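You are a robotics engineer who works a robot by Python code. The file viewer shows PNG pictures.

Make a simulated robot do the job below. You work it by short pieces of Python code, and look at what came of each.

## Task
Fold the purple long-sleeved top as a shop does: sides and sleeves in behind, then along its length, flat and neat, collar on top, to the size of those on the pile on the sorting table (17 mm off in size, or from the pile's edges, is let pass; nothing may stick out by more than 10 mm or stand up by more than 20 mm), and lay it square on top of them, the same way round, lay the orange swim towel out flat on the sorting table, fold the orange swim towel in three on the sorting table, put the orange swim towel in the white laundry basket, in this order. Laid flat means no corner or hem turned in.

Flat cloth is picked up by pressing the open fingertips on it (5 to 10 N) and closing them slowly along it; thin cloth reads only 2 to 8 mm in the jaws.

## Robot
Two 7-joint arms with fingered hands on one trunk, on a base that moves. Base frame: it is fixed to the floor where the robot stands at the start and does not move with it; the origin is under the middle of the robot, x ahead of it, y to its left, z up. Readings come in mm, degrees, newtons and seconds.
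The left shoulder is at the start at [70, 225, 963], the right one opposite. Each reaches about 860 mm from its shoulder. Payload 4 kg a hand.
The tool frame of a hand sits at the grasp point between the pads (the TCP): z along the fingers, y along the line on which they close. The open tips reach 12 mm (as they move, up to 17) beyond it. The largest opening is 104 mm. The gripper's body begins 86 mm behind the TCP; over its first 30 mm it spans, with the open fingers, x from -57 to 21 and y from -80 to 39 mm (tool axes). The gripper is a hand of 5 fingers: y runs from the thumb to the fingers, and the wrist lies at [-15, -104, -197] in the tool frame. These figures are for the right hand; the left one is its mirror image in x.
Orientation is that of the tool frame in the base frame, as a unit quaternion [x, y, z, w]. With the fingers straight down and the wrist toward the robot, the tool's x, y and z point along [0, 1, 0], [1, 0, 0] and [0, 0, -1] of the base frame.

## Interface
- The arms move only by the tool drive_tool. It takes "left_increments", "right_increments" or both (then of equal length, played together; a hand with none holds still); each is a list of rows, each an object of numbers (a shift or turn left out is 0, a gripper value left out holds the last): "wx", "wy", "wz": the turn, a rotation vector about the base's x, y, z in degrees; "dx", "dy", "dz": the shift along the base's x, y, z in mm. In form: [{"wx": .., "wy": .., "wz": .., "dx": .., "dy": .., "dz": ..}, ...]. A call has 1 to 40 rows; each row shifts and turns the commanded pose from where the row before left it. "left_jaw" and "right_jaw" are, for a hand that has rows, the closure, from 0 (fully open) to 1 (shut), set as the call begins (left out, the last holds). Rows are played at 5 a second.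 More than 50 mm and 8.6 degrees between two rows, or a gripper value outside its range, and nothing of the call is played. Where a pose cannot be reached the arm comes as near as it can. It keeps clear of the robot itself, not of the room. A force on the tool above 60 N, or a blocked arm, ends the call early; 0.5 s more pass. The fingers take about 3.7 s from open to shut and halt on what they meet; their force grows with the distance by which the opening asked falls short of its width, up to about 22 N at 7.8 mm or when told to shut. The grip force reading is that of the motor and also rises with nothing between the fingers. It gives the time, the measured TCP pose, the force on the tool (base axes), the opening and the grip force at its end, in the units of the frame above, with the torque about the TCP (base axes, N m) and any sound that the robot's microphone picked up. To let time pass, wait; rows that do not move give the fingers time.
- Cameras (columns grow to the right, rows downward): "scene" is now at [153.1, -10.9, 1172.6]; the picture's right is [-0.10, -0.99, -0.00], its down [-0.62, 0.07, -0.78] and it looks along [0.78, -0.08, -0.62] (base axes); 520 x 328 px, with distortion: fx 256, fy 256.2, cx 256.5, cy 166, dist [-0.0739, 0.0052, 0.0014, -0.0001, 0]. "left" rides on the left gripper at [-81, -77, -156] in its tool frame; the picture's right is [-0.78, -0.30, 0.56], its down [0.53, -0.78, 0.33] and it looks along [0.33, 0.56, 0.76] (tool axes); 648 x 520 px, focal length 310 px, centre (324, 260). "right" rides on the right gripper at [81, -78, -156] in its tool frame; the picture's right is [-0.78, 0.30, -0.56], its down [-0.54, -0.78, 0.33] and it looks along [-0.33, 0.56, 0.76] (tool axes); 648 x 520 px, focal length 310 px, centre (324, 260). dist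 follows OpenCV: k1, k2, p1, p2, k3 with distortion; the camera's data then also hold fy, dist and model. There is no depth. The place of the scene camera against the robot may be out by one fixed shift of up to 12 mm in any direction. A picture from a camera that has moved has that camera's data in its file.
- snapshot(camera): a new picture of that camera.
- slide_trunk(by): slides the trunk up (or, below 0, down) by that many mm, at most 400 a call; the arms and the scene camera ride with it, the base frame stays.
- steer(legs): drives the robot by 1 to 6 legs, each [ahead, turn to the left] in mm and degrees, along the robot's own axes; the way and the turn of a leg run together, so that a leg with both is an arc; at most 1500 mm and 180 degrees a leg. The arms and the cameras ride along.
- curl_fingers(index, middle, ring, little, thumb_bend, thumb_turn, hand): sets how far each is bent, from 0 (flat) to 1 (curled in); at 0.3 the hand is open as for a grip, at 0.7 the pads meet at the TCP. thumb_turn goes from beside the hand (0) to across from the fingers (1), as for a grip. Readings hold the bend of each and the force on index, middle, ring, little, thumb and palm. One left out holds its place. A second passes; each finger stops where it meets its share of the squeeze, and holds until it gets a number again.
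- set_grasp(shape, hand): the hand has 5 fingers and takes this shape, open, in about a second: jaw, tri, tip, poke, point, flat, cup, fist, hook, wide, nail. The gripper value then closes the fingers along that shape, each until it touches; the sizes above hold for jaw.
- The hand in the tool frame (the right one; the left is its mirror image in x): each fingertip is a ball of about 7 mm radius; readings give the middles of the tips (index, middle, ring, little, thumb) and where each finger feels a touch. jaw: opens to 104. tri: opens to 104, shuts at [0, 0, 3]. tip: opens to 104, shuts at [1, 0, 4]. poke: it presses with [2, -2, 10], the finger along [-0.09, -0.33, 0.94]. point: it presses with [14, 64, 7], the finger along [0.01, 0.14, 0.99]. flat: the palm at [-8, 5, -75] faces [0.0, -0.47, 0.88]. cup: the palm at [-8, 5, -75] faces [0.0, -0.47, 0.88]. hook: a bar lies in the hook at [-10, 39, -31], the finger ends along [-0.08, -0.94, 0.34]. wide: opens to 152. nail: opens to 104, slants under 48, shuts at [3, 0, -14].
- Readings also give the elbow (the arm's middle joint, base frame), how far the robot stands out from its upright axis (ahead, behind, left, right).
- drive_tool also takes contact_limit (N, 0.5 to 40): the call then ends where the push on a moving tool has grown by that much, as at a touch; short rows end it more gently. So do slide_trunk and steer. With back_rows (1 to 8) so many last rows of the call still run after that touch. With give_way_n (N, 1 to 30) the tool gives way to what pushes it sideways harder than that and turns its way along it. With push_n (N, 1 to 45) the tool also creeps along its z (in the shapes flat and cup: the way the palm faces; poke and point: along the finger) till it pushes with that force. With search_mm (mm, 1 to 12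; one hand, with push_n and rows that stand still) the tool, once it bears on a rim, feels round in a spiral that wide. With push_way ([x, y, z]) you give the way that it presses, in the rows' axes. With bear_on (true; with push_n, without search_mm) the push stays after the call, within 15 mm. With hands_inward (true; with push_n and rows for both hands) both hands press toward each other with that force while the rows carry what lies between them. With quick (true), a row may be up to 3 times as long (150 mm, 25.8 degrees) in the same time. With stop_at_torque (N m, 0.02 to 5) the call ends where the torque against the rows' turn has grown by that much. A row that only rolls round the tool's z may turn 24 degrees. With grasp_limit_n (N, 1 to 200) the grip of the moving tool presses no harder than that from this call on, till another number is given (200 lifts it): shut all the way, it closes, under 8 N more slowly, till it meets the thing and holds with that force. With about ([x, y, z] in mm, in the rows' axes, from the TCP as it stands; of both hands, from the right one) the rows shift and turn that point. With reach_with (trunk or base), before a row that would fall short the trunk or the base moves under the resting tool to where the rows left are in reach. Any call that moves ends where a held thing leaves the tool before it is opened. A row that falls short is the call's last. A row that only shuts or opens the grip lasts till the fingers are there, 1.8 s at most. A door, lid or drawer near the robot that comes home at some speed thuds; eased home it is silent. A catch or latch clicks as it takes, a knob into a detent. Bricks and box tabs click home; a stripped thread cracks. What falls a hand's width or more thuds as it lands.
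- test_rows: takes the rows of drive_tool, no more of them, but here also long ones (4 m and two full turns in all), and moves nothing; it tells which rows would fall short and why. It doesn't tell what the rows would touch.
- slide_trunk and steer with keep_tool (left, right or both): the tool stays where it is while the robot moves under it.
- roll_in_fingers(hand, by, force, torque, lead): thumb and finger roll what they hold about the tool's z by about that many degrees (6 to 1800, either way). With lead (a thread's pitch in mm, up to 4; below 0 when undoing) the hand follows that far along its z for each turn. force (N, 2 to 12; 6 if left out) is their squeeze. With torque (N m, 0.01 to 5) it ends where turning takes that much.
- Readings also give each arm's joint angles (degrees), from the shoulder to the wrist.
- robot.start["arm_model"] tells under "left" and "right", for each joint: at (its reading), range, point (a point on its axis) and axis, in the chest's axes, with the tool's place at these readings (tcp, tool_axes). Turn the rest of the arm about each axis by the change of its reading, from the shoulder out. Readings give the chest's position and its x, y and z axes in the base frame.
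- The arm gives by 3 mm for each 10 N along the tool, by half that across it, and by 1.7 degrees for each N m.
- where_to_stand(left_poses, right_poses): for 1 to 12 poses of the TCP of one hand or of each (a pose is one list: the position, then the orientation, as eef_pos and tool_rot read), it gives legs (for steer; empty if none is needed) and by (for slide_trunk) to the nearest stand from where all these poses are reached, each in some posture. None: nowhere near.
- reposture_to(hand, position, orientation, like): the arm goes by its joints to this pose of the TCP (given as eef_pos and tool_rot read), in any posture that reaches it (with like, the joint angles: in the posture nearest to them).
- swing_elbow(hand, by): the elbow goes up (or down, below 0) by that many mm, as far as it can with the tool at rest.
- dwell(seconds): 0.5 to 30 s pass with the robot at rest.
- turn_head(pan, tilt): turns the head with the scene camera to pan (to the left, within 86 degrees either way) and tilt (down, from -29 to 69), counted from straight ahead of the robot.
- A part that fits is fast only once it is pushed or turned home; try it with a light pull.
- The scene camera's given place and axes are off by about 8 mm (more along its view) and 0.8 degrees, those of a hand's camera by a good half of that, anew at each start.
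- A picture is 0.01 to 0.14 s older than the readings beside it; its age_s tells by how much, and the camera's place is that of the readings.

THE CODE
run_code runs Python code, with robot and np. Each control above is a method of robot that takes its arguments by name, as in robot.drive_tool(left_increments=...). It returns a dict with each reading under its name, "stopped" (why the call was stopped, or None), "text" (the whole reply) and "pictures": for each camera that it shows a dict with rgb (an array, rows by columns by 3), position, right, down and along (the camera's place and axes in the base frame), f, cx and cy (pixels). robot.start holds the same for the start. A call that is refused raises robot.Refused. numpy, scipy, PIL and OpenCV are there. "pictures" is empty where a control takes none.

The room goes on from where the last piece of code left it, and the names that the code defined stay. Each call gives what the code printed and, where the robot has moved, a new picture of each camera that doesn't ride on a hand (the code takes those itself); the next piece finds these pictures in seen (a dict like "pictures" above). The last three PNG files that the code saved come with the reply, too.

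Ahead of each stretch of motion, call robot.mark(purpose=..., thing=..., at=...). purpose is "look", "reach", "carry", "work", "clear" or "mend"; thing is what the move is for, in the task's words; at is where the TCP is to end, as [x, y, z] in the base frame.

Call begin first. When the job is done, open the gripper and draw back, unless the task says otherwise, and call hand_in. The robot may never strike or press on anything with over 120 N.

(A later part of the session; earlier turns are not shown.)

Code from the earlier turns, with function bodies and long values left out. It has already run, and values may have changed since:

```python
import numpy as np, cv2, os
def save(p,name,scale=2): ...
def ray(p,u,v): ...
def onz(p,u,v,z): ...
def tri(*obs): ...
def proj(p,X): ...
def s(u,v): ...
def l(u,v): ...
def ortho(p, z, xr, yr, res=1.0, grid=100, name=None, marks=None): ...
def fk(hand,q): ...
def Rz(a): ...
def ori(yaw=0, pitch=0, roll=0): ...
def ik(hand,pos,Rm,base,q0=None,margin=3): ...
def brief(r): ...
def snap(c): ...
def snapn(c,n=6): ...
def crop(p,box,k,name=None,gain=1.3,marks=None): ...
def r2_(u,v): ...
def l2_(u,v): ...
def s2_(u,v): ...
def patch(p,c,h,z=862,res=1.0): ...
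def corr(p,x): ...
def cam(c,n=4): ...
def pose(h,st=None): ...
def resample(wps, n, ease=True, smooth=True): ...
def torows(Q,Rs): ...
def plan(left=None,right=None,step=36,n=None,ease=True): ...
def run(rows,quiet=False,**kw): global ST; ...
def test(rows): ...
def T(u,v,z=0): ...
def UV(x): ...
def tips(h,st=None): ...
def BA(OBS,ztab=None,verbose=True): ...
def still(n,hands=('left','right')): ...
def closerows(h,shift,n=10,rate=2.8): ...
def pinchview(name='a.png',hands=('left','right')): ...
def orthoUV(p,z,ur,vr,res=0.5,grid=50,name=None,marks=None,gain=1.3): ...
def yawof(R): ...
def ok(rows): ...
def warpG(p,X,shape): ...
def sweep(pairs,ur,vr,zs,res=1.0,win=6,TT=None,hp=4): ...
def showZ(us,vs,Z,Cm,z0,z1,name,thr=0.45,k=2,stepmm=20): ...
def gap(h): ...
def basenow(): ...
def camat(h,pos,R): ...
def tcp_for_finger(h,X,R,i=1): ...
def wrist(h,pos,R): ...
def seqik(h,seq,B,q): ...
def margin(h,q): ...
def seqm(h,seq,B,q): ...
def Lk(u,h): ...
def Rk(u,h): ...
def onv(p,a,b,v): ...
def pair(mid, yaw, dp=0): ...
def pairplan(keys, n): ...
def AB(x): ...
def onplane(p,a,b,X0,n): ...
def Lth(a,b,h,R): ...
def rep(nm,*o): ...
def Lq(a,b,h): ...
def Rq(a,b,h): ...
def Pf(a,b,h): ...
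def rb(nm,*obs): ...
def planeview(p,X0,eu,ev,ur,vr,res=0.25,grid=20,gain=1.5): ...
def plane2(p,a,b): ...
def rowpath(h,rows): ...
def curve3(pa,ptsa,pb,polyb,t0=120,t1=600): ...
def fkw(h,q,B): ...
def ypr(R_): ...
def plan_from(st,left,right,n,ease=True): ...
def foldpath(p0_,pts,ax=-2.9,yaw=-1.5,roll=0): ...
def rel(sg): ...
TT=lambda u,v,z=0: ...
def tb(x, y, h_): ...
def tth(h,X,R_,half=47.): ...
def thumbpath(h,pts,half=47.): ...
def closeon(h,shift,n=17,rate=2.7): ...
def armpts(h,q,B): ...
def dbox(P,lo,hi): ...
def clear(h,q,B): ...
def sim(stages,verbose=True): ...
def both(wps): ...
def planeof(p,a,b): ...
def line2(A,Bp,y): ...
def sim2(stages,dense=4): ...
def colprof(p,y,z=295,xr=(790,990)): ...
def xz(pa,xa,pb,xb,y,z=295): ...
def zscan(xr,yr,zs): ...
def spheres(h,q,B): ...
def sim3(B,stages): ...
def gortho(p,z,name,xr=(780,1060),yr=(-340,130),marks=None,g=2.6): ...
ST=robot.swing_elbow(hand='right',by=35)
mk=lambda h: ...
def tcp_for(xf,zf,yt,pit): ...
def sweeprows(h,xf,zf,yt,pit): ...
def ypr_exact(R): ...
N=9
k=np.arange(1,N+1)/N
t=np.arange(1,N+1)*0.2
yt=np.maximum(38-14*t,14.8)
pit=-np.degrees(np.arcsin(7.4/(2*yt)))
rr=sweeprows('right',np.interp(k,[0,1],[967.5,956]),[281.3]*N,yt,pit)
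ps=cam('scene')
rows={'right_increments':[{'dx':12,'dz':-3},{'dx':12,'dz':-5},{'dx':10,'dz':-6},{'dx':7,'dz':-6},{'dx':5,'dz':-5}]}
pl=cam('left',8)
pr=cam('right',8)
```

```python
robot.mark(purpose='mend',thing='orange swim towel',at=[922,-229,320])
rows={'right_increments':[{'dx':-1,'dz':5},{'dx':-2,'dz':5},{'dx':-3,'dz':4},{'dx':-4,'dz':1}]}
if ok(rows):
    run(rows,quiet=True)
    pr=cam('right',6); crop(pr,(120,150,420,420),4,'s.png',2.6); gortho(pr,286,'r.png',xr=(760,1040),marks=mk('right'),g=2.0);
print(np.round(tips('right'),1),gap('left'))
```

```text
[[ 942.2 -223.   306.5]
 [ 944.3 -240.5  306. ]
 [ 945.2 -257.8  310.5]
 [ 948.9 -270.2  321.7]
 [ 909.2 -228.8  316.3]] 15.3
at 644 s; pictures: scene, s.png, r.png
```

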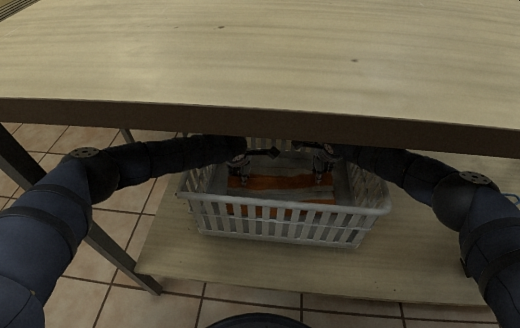

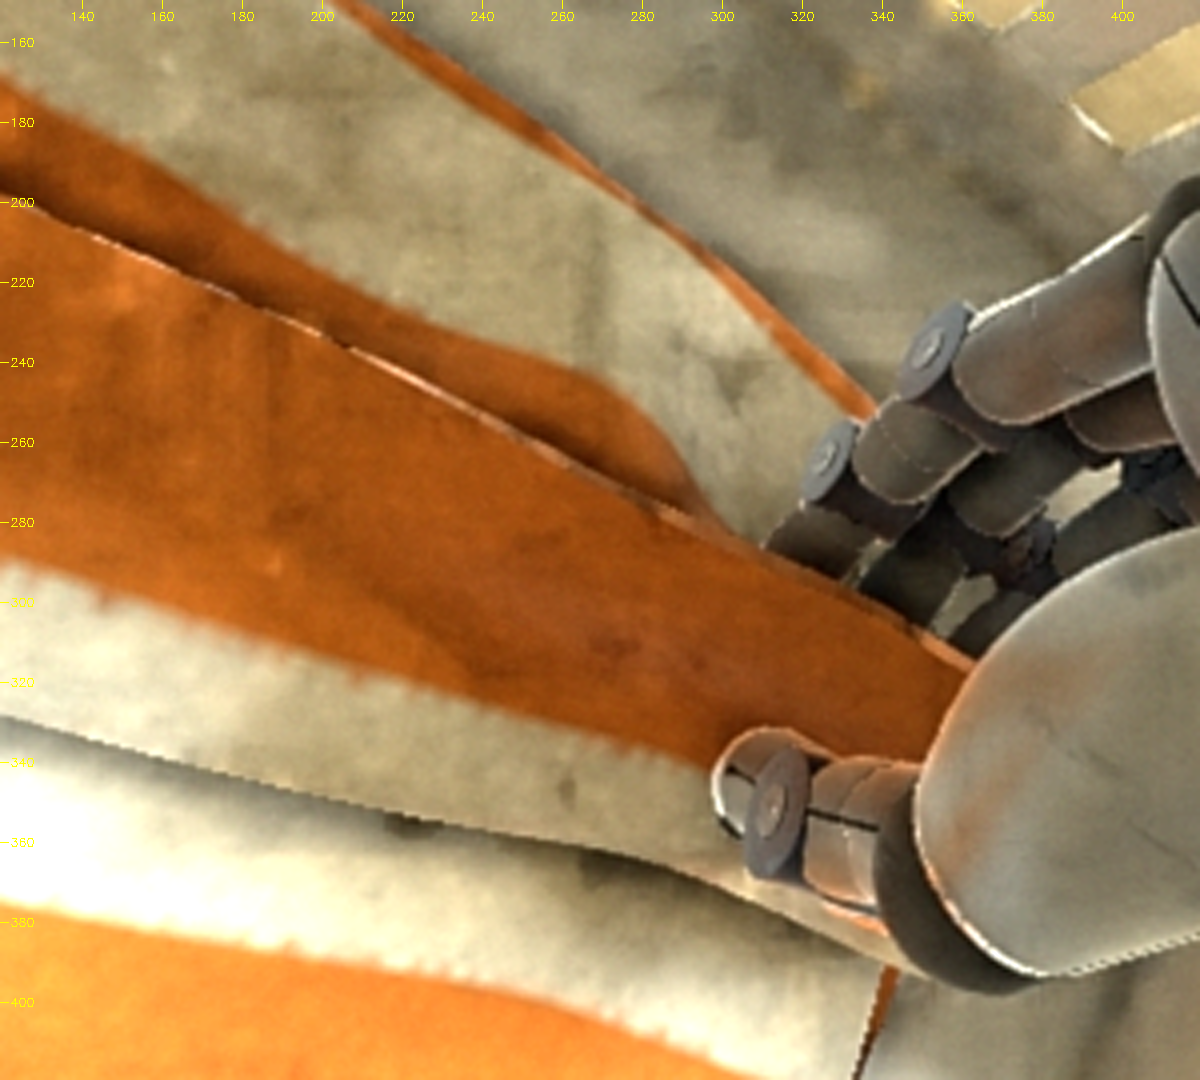

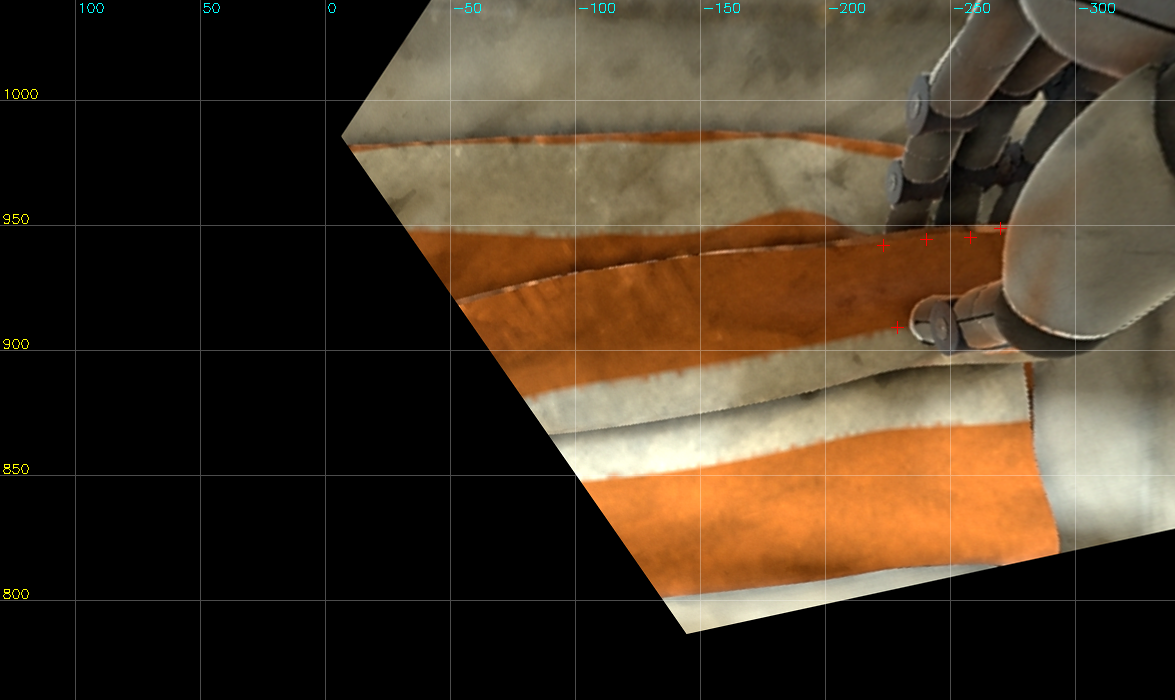

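```python
robot.mark(purpose='mend',thing='orange swim towel',at=[893,-229,326])
rows={'right_increments':[{'dx':-2,'dz':1},{'dx':-2,'dz':1},{'dx':-2,'dz':1},{'dx':0},{'dx':0},{'dx':0}]}
if ok(rows):
    run(rows,right_jaw=1.0); print(gap('right'))
    rows={'right_increments':[{'dx':-5,'dz':3},{'dx':-7,'dz':3},{'dx':-8,'dz':2},{'dx':-8,'dz':1}]}
    if ST['stopped'] is None and ok(rows): run(rows); print(gap('right'))
pl=cam('left',8); pr=cam('right',8)
gortho(pl,286,'l.png',xr=(760,1040),marks=mk('left'),g=2.0); gortho(pr,286,'r.png',xr=(760,1040),marks=mk('right'),g=2.0);
ps=cam('scene'); crop(ps,(200,130,370,240),7,'s.png',2.4);
```

```text
t 645.6 stop None base [261.1, -91.4, -0.3] chest [261.4, -92.8, 784.4]
  left [886.7   6.1 322.1] [0.697, 0.708, -0.078, -0.082] F [ 2.  -2.5 -1.1] w 0.0 gf 22.6 ff [0.0, 0.0, 0.0, 0.0, 0.0, 0.0] q [67, 19, -96, 63, 53, -54, 60]
  right [ 921.3 -228.7  317. ] [0.702, 0.7, -0.091, -0.088] F [2.5 1.6 1.2] w 0.0 gf 22.2 ff [0.0, 0.0, 0.0, 0.1, 0.0, 0.0] q [67, 16, -94, 49, 62, -50, 45]
12.2
t 646.8 stop None base [261.1, -91.4, -0.3] chest [261.4, -92.8, 784.3]
  left [886.7   6.1 322.2] [0.697, 0.708, -0.078, -0.082] F [ 2.  -2.6 -1.1] w 0.0 gf 22.4 ff [0.1, 0.0, 0.0, 0.1, 0.1, 0.0] q [67, 19, -96, 63, 53, -54, 60]
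  right [ 893.7 -228.9  326.5] [0.702, 0.701, -0.09, -0.087] F [2.2 3.  0.8] w 0.0 gf 21.6 ff [0.1, 0.0, 0.1, 0.0, 0.1, 0.1] q [68, 22, -97, 62, 59, -52, 54]
11.3
at 647 s; pictures: scene, l.png, r.png, s.png
```

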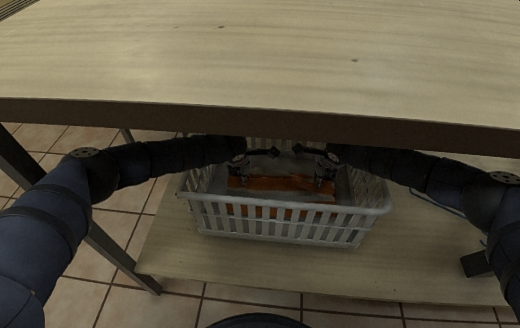

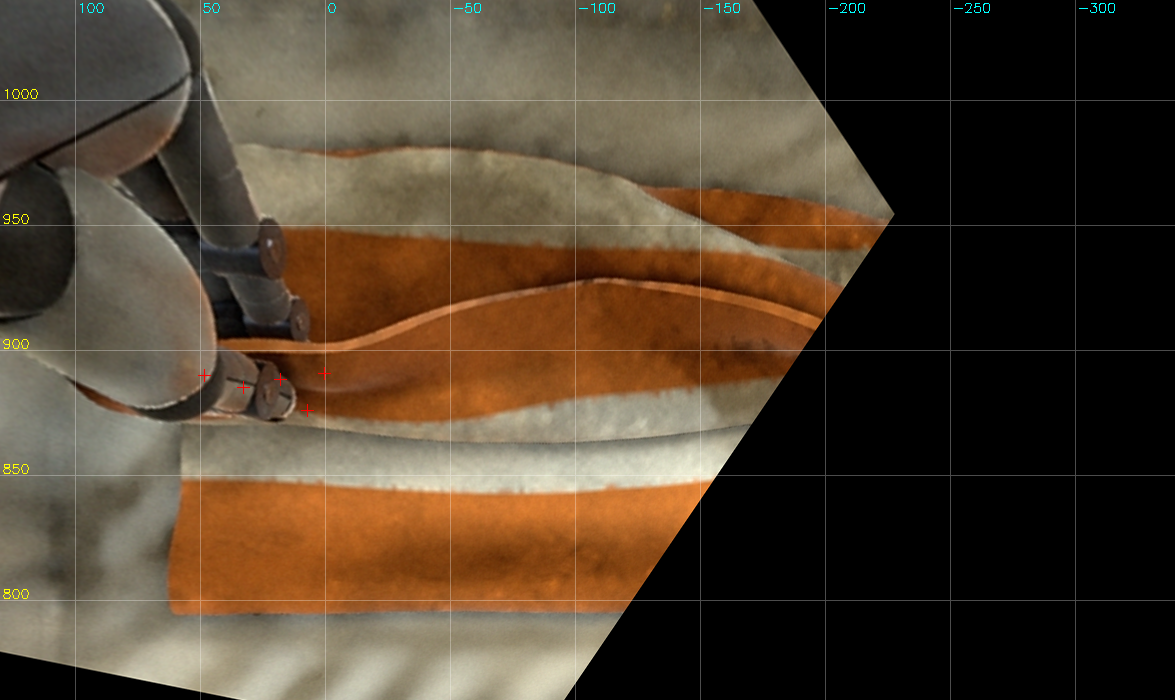

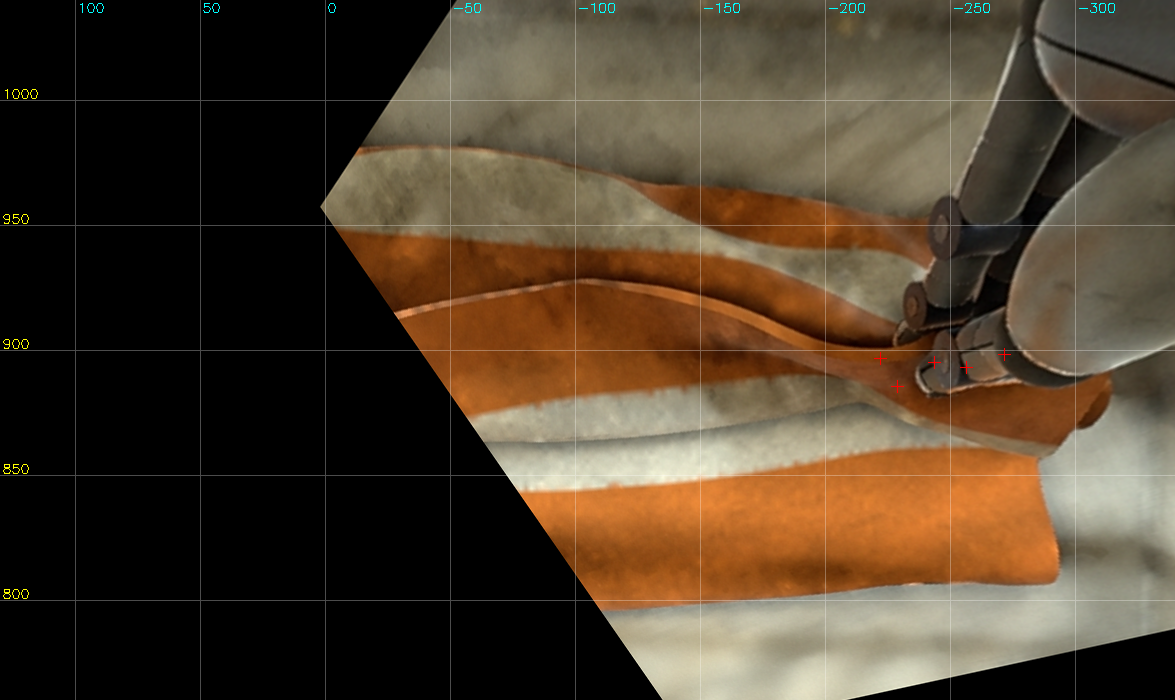

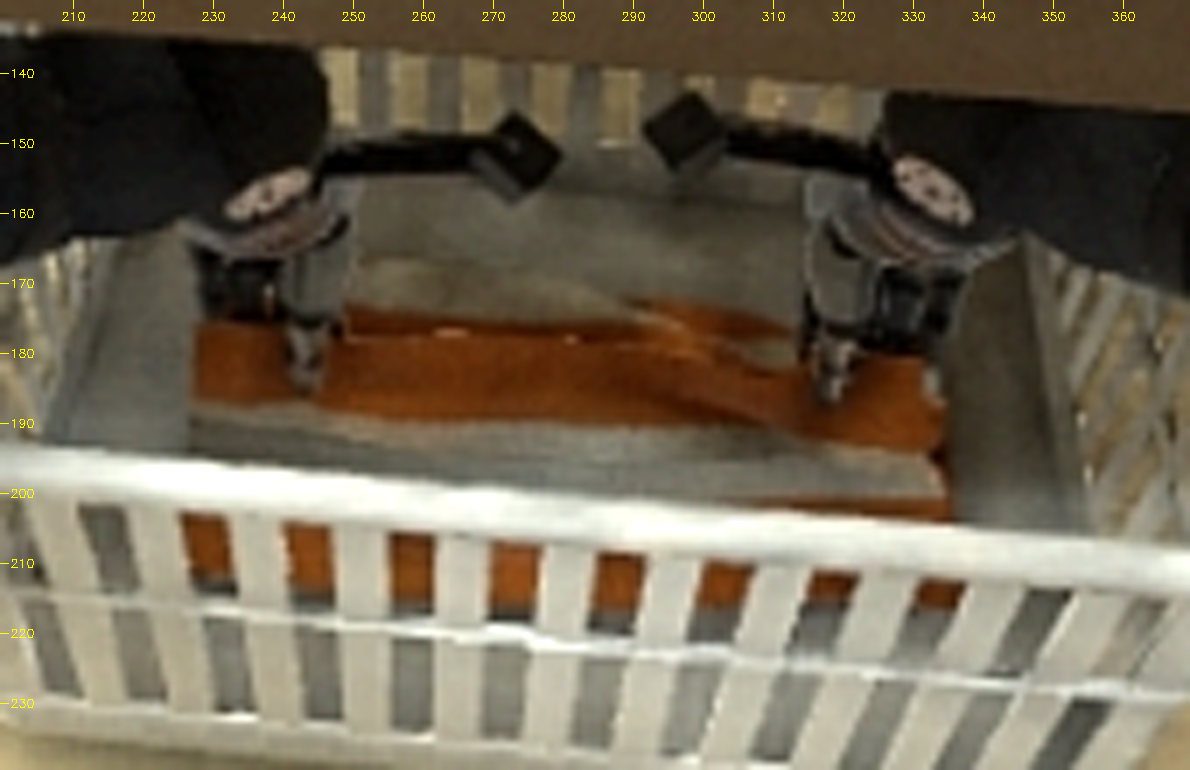

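```python
crop(pr,(150,170,430,450),4,'r.png',2.6); crop(pl,(430,0,648,200),5,'l.png',2.8)
crop(ps,(280,155,350,215),16,'s.png',2.6)
print(ST['right_fingertips'])
```

```text
[[6.8, 4.2, 4.5], [-14.5, 2.9, 5.3], [-27.6, -0.4, 0.8], [-42.9, 1.8, -12.4], [0.1, -7.1, 4.6]]
at 647 s; pictures: r.png, l.png, s.png
```

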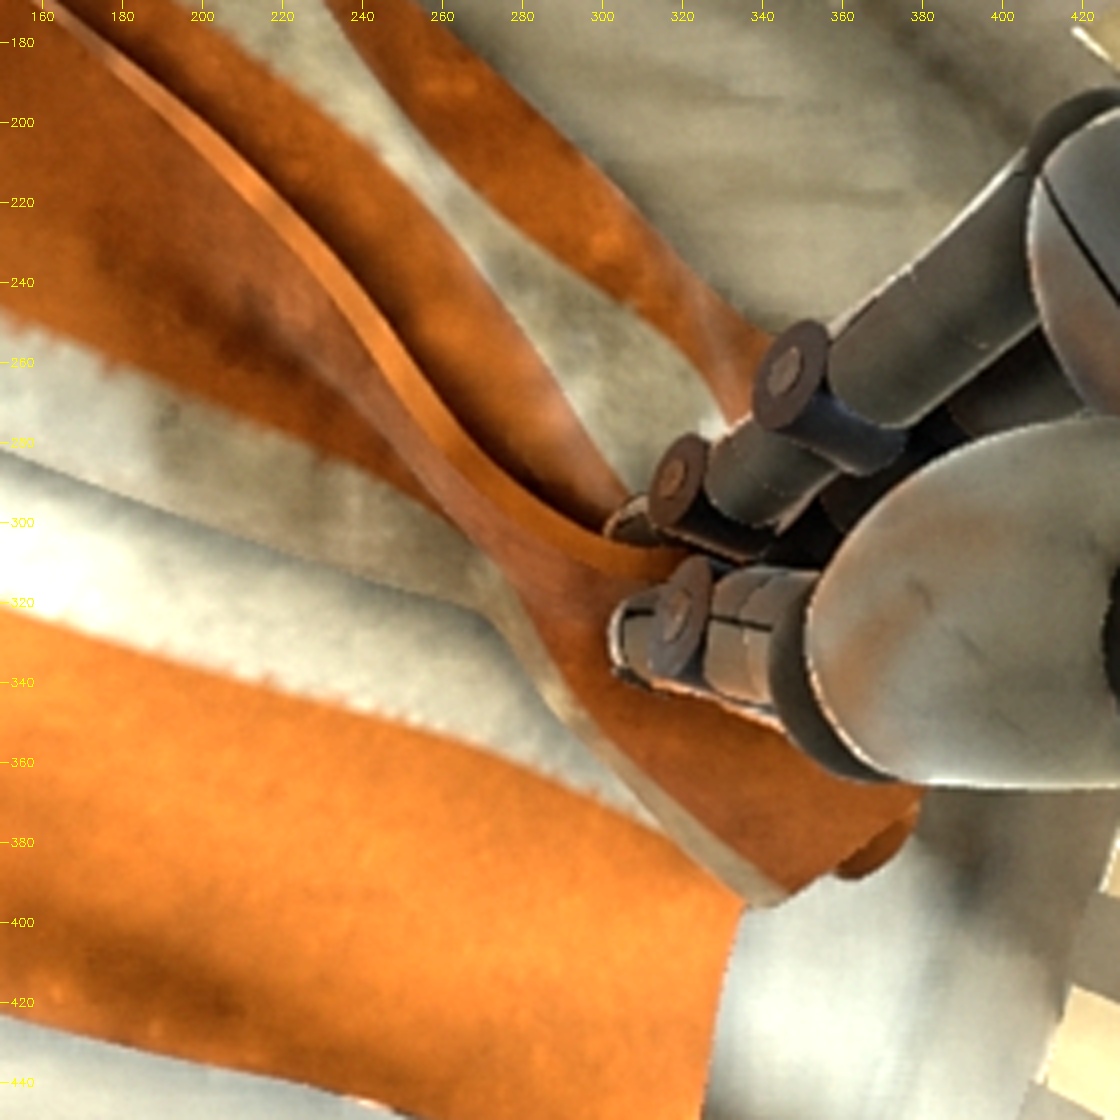

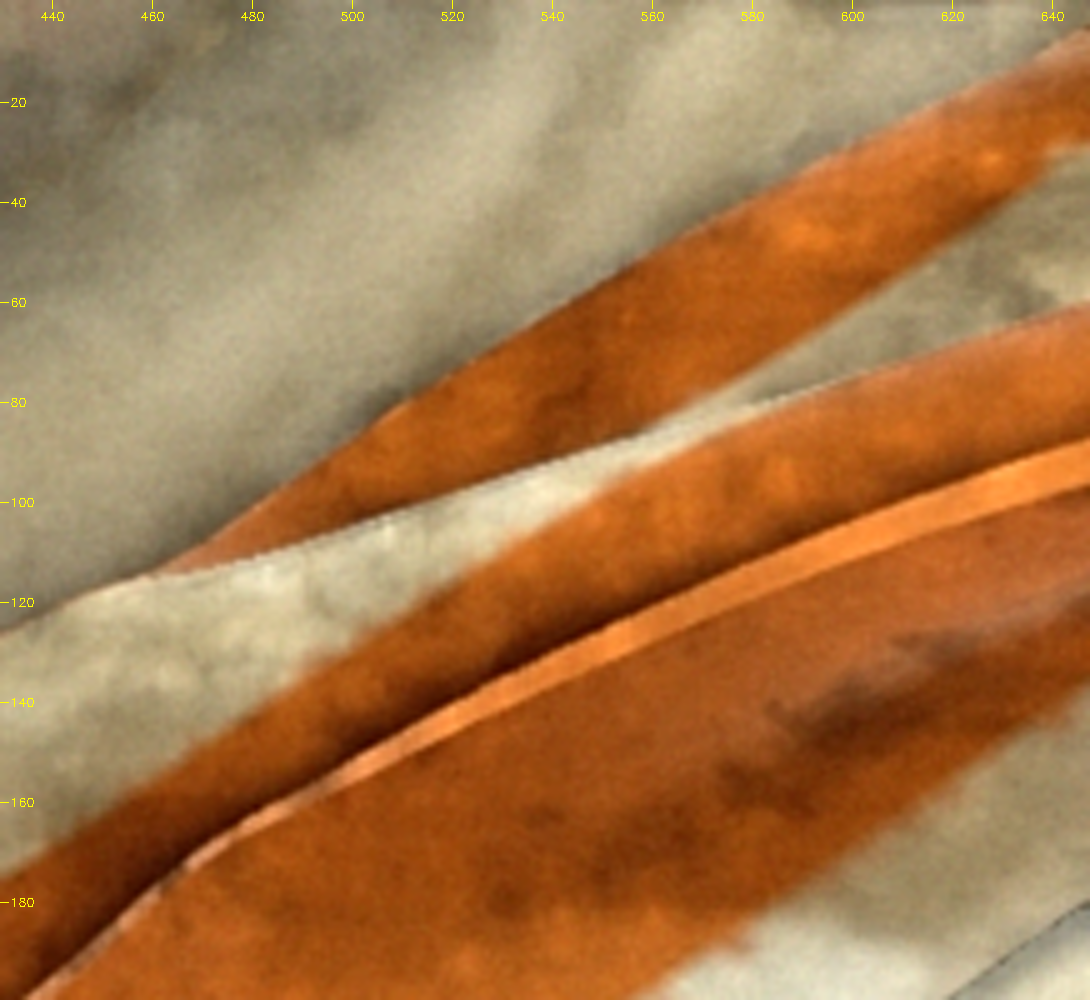

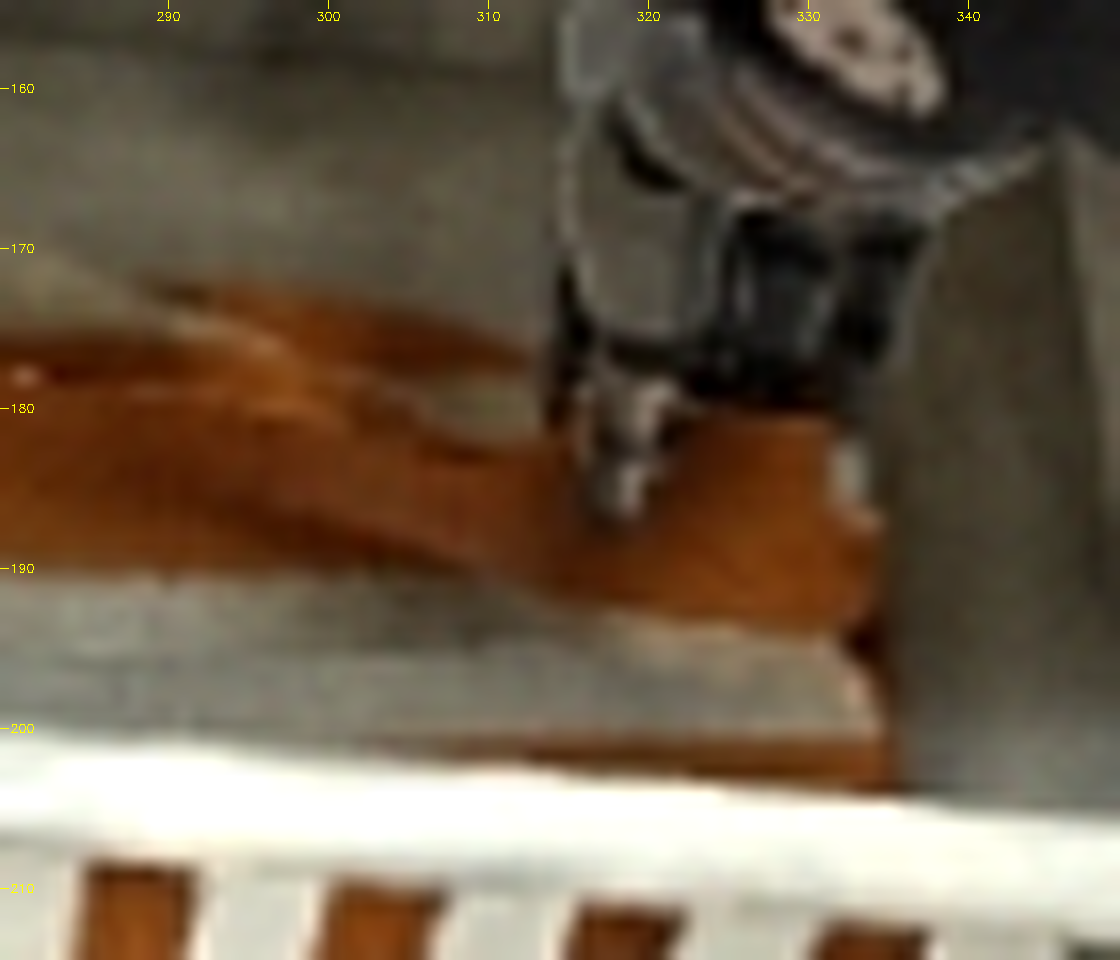

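```python
robot.mark(purpose='mend',thing='orange swim towel',at=[885,-111,350])
rows={'right_increments':[{'dx':2,'dz':7}]*4,'left_increments':[{'dx':-3,'dz':4.5}]*4}
if ok(rows): run(rows); print(gap('left'),gap('right'))
pl=cam('left',8); pr=cam('right',8)
gortho(pl,286,'l.png',xr=(760,1040),marks=mk('left'),g=2.0); gortho(pr,286,'r.png',xr=(760,1040),marks=mk('right'),g=2.0);
crop(pr,(150,170,430,450),4,'s.png',2.6);
```

```text
t 648.1 stop None base [261.1, -91.4, -0.3] chest [261.4, -93.0, 784.6]
  left [874.4   5.9 340.4] [0.697, 0.708, -0.078, -0.081] F [ 0.6 -0.7 -1.3] w 0.0 gf 22.4 ff [0.1, 0.0, 0.0, 0.0, 0.2, 0.0] q [69, 22, -98, 70, 53, -57, 64]
  right [ 901.3 -228.6  354.5] [0.702, 0.7, -0.091, -0.088] F [2.9 0.7 2. ] w 0.0 gf 21.7 ff [0.1, 0.1, 0.1, 0.0, 0.0, 0.1] q [71, 23, -96, 63, 60, -55, 52]
15.3 11.3
at 648 s; pictures: scene, l.png, r.png, s.png
```

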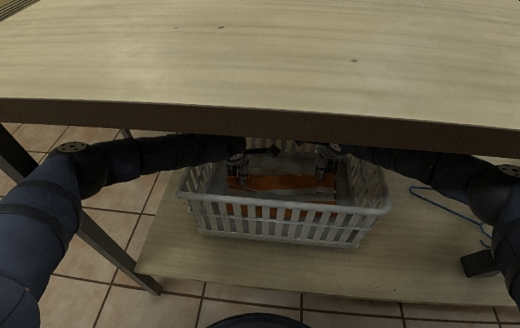

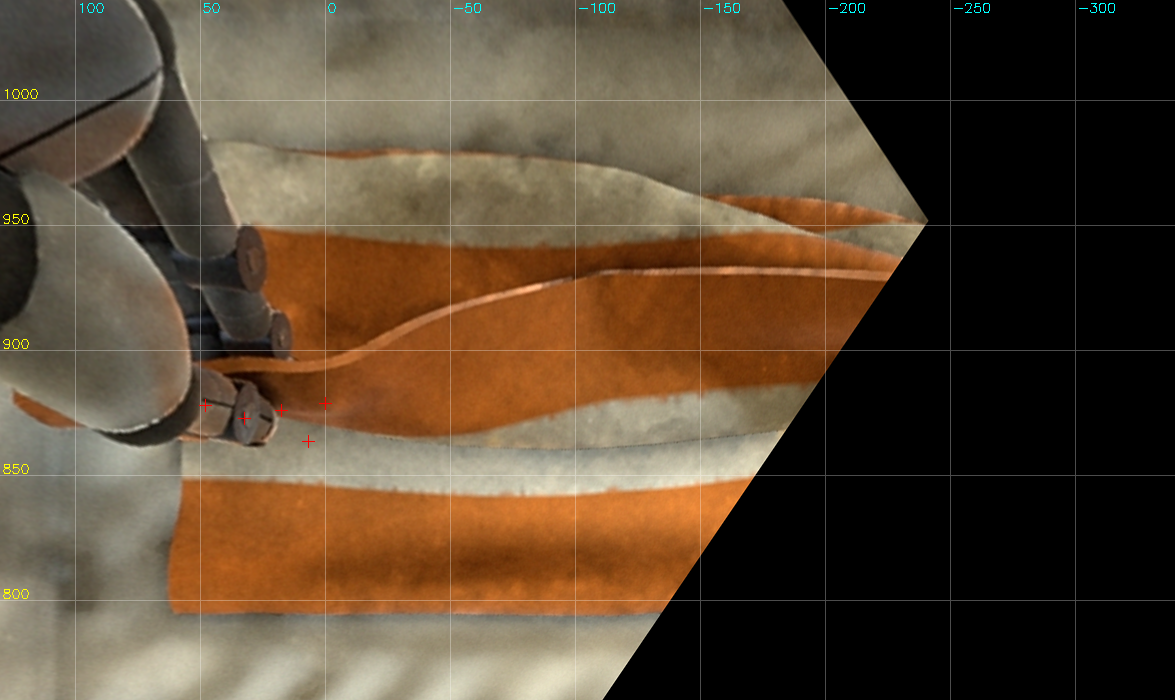

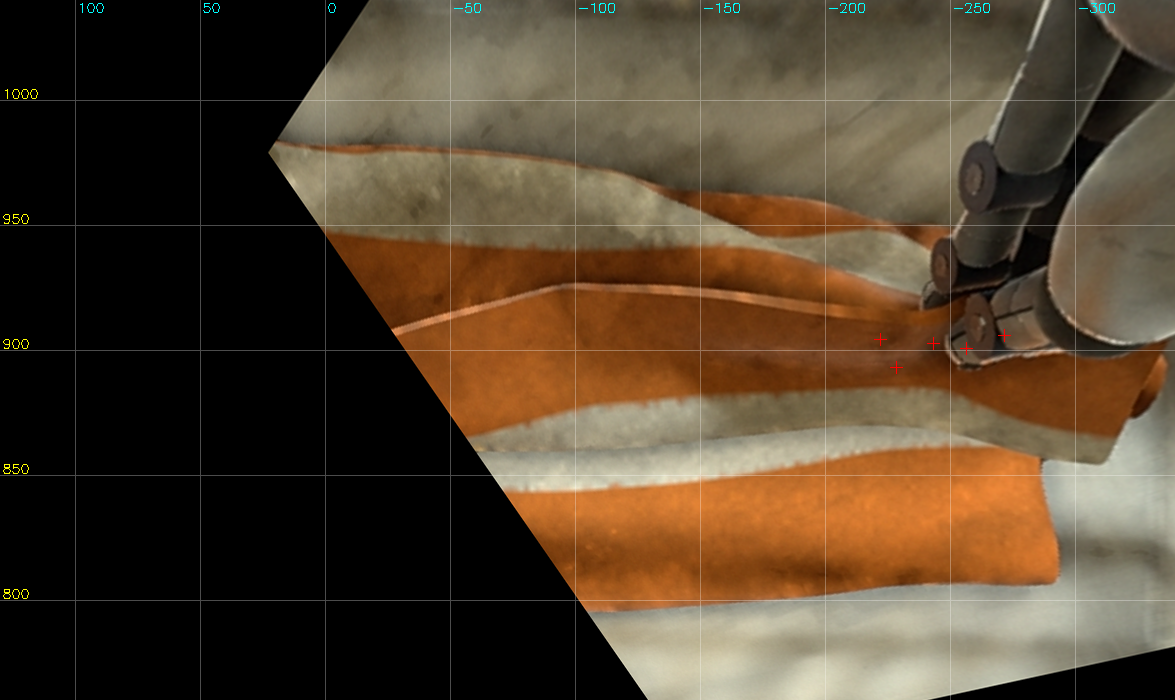

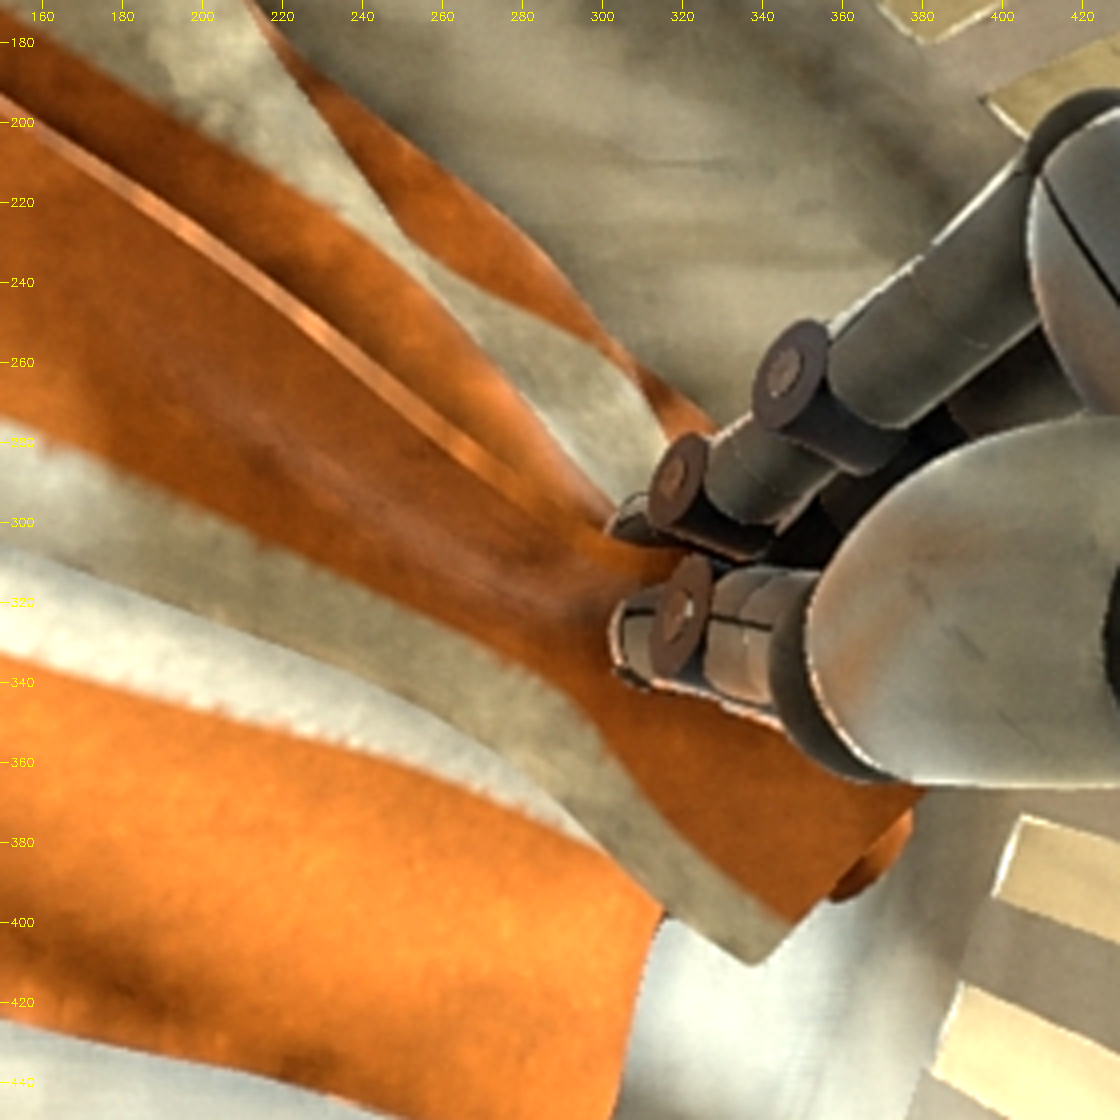

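```python
robot.mark(purpose='mend',thing='orange swim towel',at=[940,-229,293])
rows={'right_increments':[{'dx':10,'dz':-8},{'dx':12,'dz':-11},{'dx':12,'dz':-12},{'dx':9,'dz':-12},{'dx':6,'dz':-10}],'left_increments':[{'dx':1,'dz':-2}]*5}
if ok(rows):
    run(rows,quiet=True)
    N=8; k=np.arange(1,N+1)/N; t=np.arange(1,N+1)*0.2
    rr=sweeprows('right',np.interp(k,[0,.6,1],[954,966,967]),np.interp(k,[0,.4,1],[296,292,282]),np.minimum(5+14*t,28),np.interp(k,[0,1],[-14.5,-13.5]))
    rows={'right_increments':rr}
    if ok(rows): run(rows,right_jaw=0.6)
print(np.round(tips('right'),1),gap('left'))
pl=cam('left',8); pr=cam('right',8)
gortho(pl,286,'l.png',xr=(760,1040),marks=mk('left'),g=2.0); gortho(pr,286,'r.png',xr=(760,1040),marks=mk('right'),g=2.0);
crop(pr,(120,150,420,450),4,'s.png',2.6);
```

```text
t 651.4 stop None base [261.1, -91.4, -0.3] chest [261.4, -92.9, 784.6]
  left [879.6   6.  330.2] [0.697, 0.708, -0.078, -0.082] F [-1.  -1.5  0.2] w 0.0 gf 22.0 ff [0.1, 0.0, 0.0, 0.0, 0.0, 0.0] q [68, 20, -97, 67, 53, -56, 62]
  right [ 940.8 -228.6  291.4] [0.703, 0.701, -0.084, -0.082] F [2.1 2.7 2.8] w 41.8 gf 0.0 ff [0.0, 0.0, 0.0, 0.0, 0.0, 0.0] q [64, 9, -92, 33, 66, -45, 36]
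[[ 967.3 -222.   281. ]
 [ 966.9 -239.6  281. ]
 [ 967.2 -256.7  285. ]
 [ 973.4 -271.   296.1]
 [ 911.8 -228.3  295.6]] 15.3
at 651 s; pictures: scene, l.png, r.png, s.png
```

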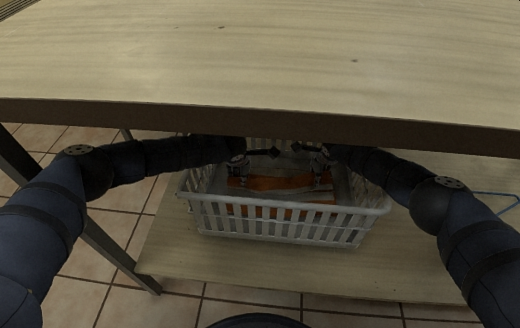

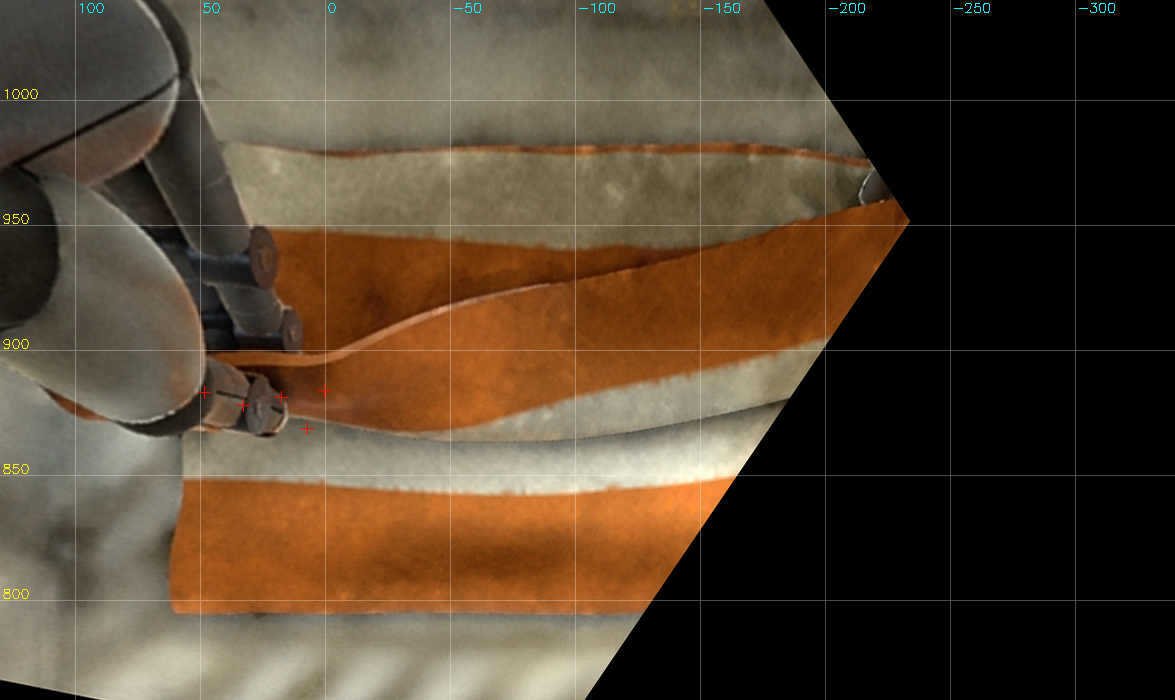

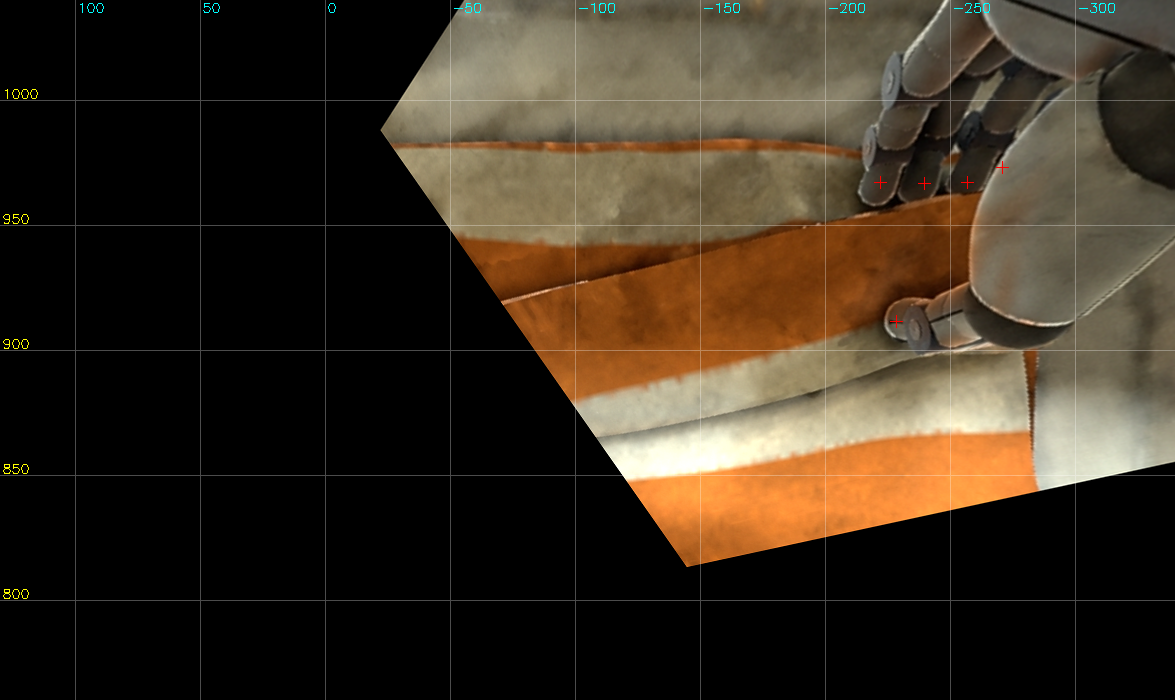

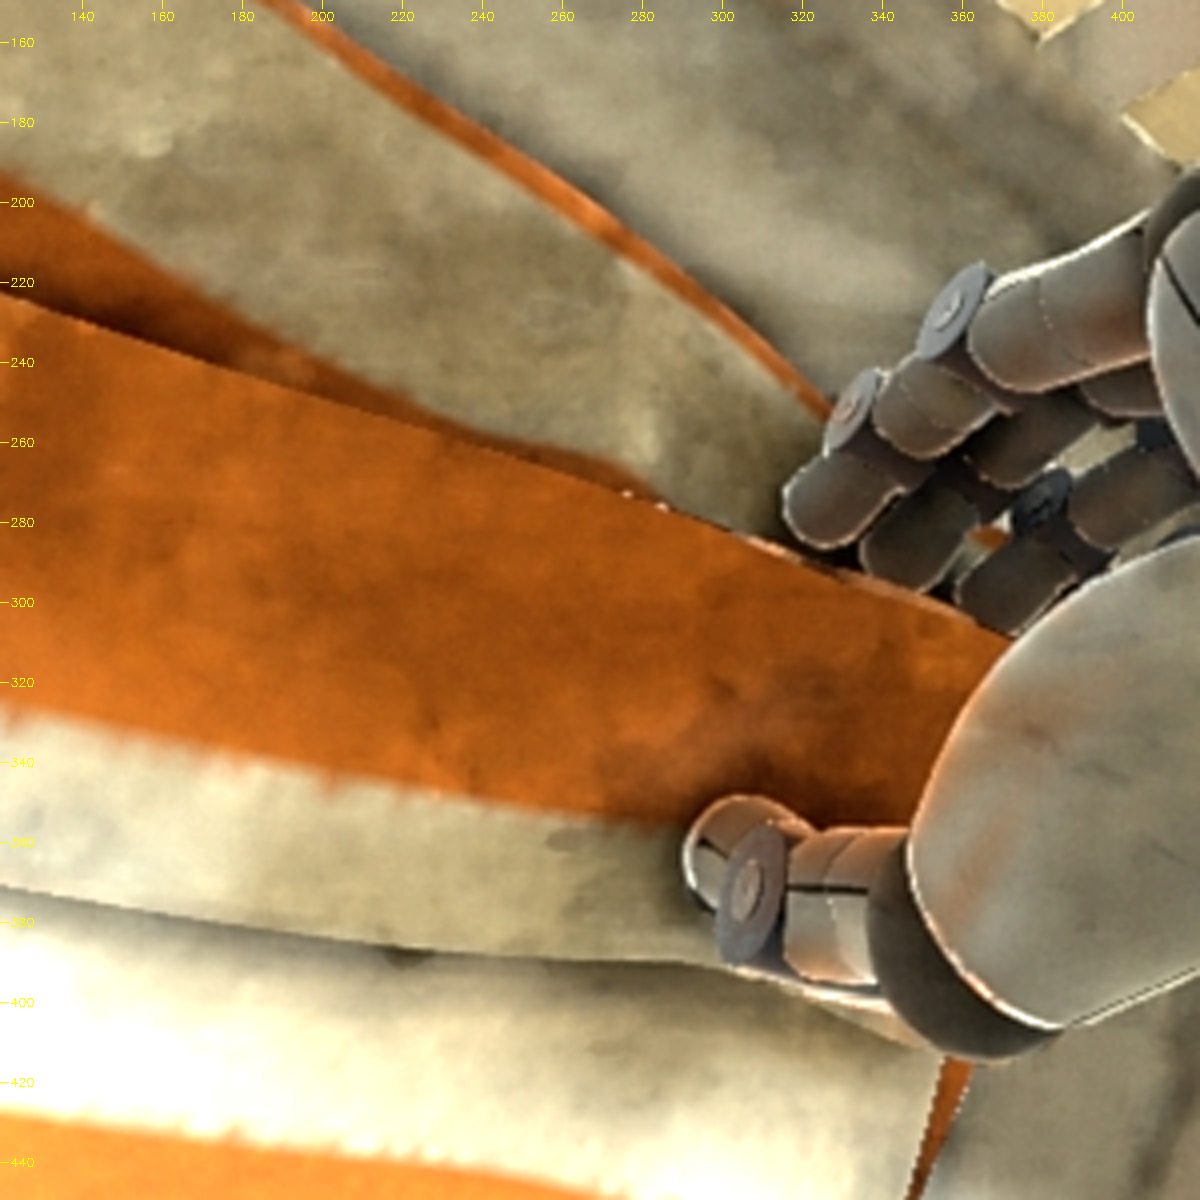

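```python
robot.mark(purpose='mend',thing='orange swim towel',at=[828,6,312])
N=10; k=np.arange(1,N+1)/N; t=np.arange(1,N+1)*0.2
rr=sweeprows('right',[966]*N,[281]*N,np.minimum(28+14*t,54),np.interp(k,[0,.35,1],[-13.4,-11,-19]))
rl=plan(left=[((855,6,332),ori(1,-18,0)),((828,6,313),ori(1,-25,0))],n=N)['left_increments']
rows={'left_increments':rl,'right_increments':rr}
if ok(rows): run(rows,right_jaw=0.1)
B=basenow(); print([clear(h,ST[h+'_joint angles'],B) for h in ('left','right')])
print(np.round(tips('right'),1),gap('left'))
pl=cam('left',8); pr=cam('right',8)
gortho(pl,286,'l.png',xr=(740,1020),marks=mk('left'),g=2.0); gortho(pr,286,'r.png',xr=(740,1020),marks=mk('right'),g=2.0);
ps=cam('scene'); crop(ps,(200,130,370,240),7,'s.png',2.4);
```

```text
t 653.8 stop None base [261.1, -91.4, -0.3] chest [261.4, -92.7, 784.3]
  left [827.8   5.9 313. ] [0.686, 0.696, -0.154, -0.15] F [ 2.1 -1.1 -1.4] w 0.0 gf 22.0 ff [0.0, 0.1, 0.0, 0.0, 0.0, 0.1] q [66, 21, -96, 67, 63, -61, 56]
  right [ 916.6 -227.9  302.9] [0.698, 0.697, -0.115, -0.117] F [0.4 1.4 0.9] w 95.6 gf 0.0 ff [0.1, 0.1, 0.0, 0.0, 0.0, 0.0] q [66, 12, -94, 40, 70, -51, 37]
['tab 78(up) bas 46(fore)', 'tab 78(up) bas 49(back)']
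[[ 962.3 -222.3  281.9]
 [ 966.4 -239.   281.2]
 [ 967.7 -255.5  284.6]
 [ 972.4 -270.4  301.3]
 [ 863.8 -227.1  317.5]] 15.3
at 654 s; pictures: scene, l.png, r.png, s.png
```

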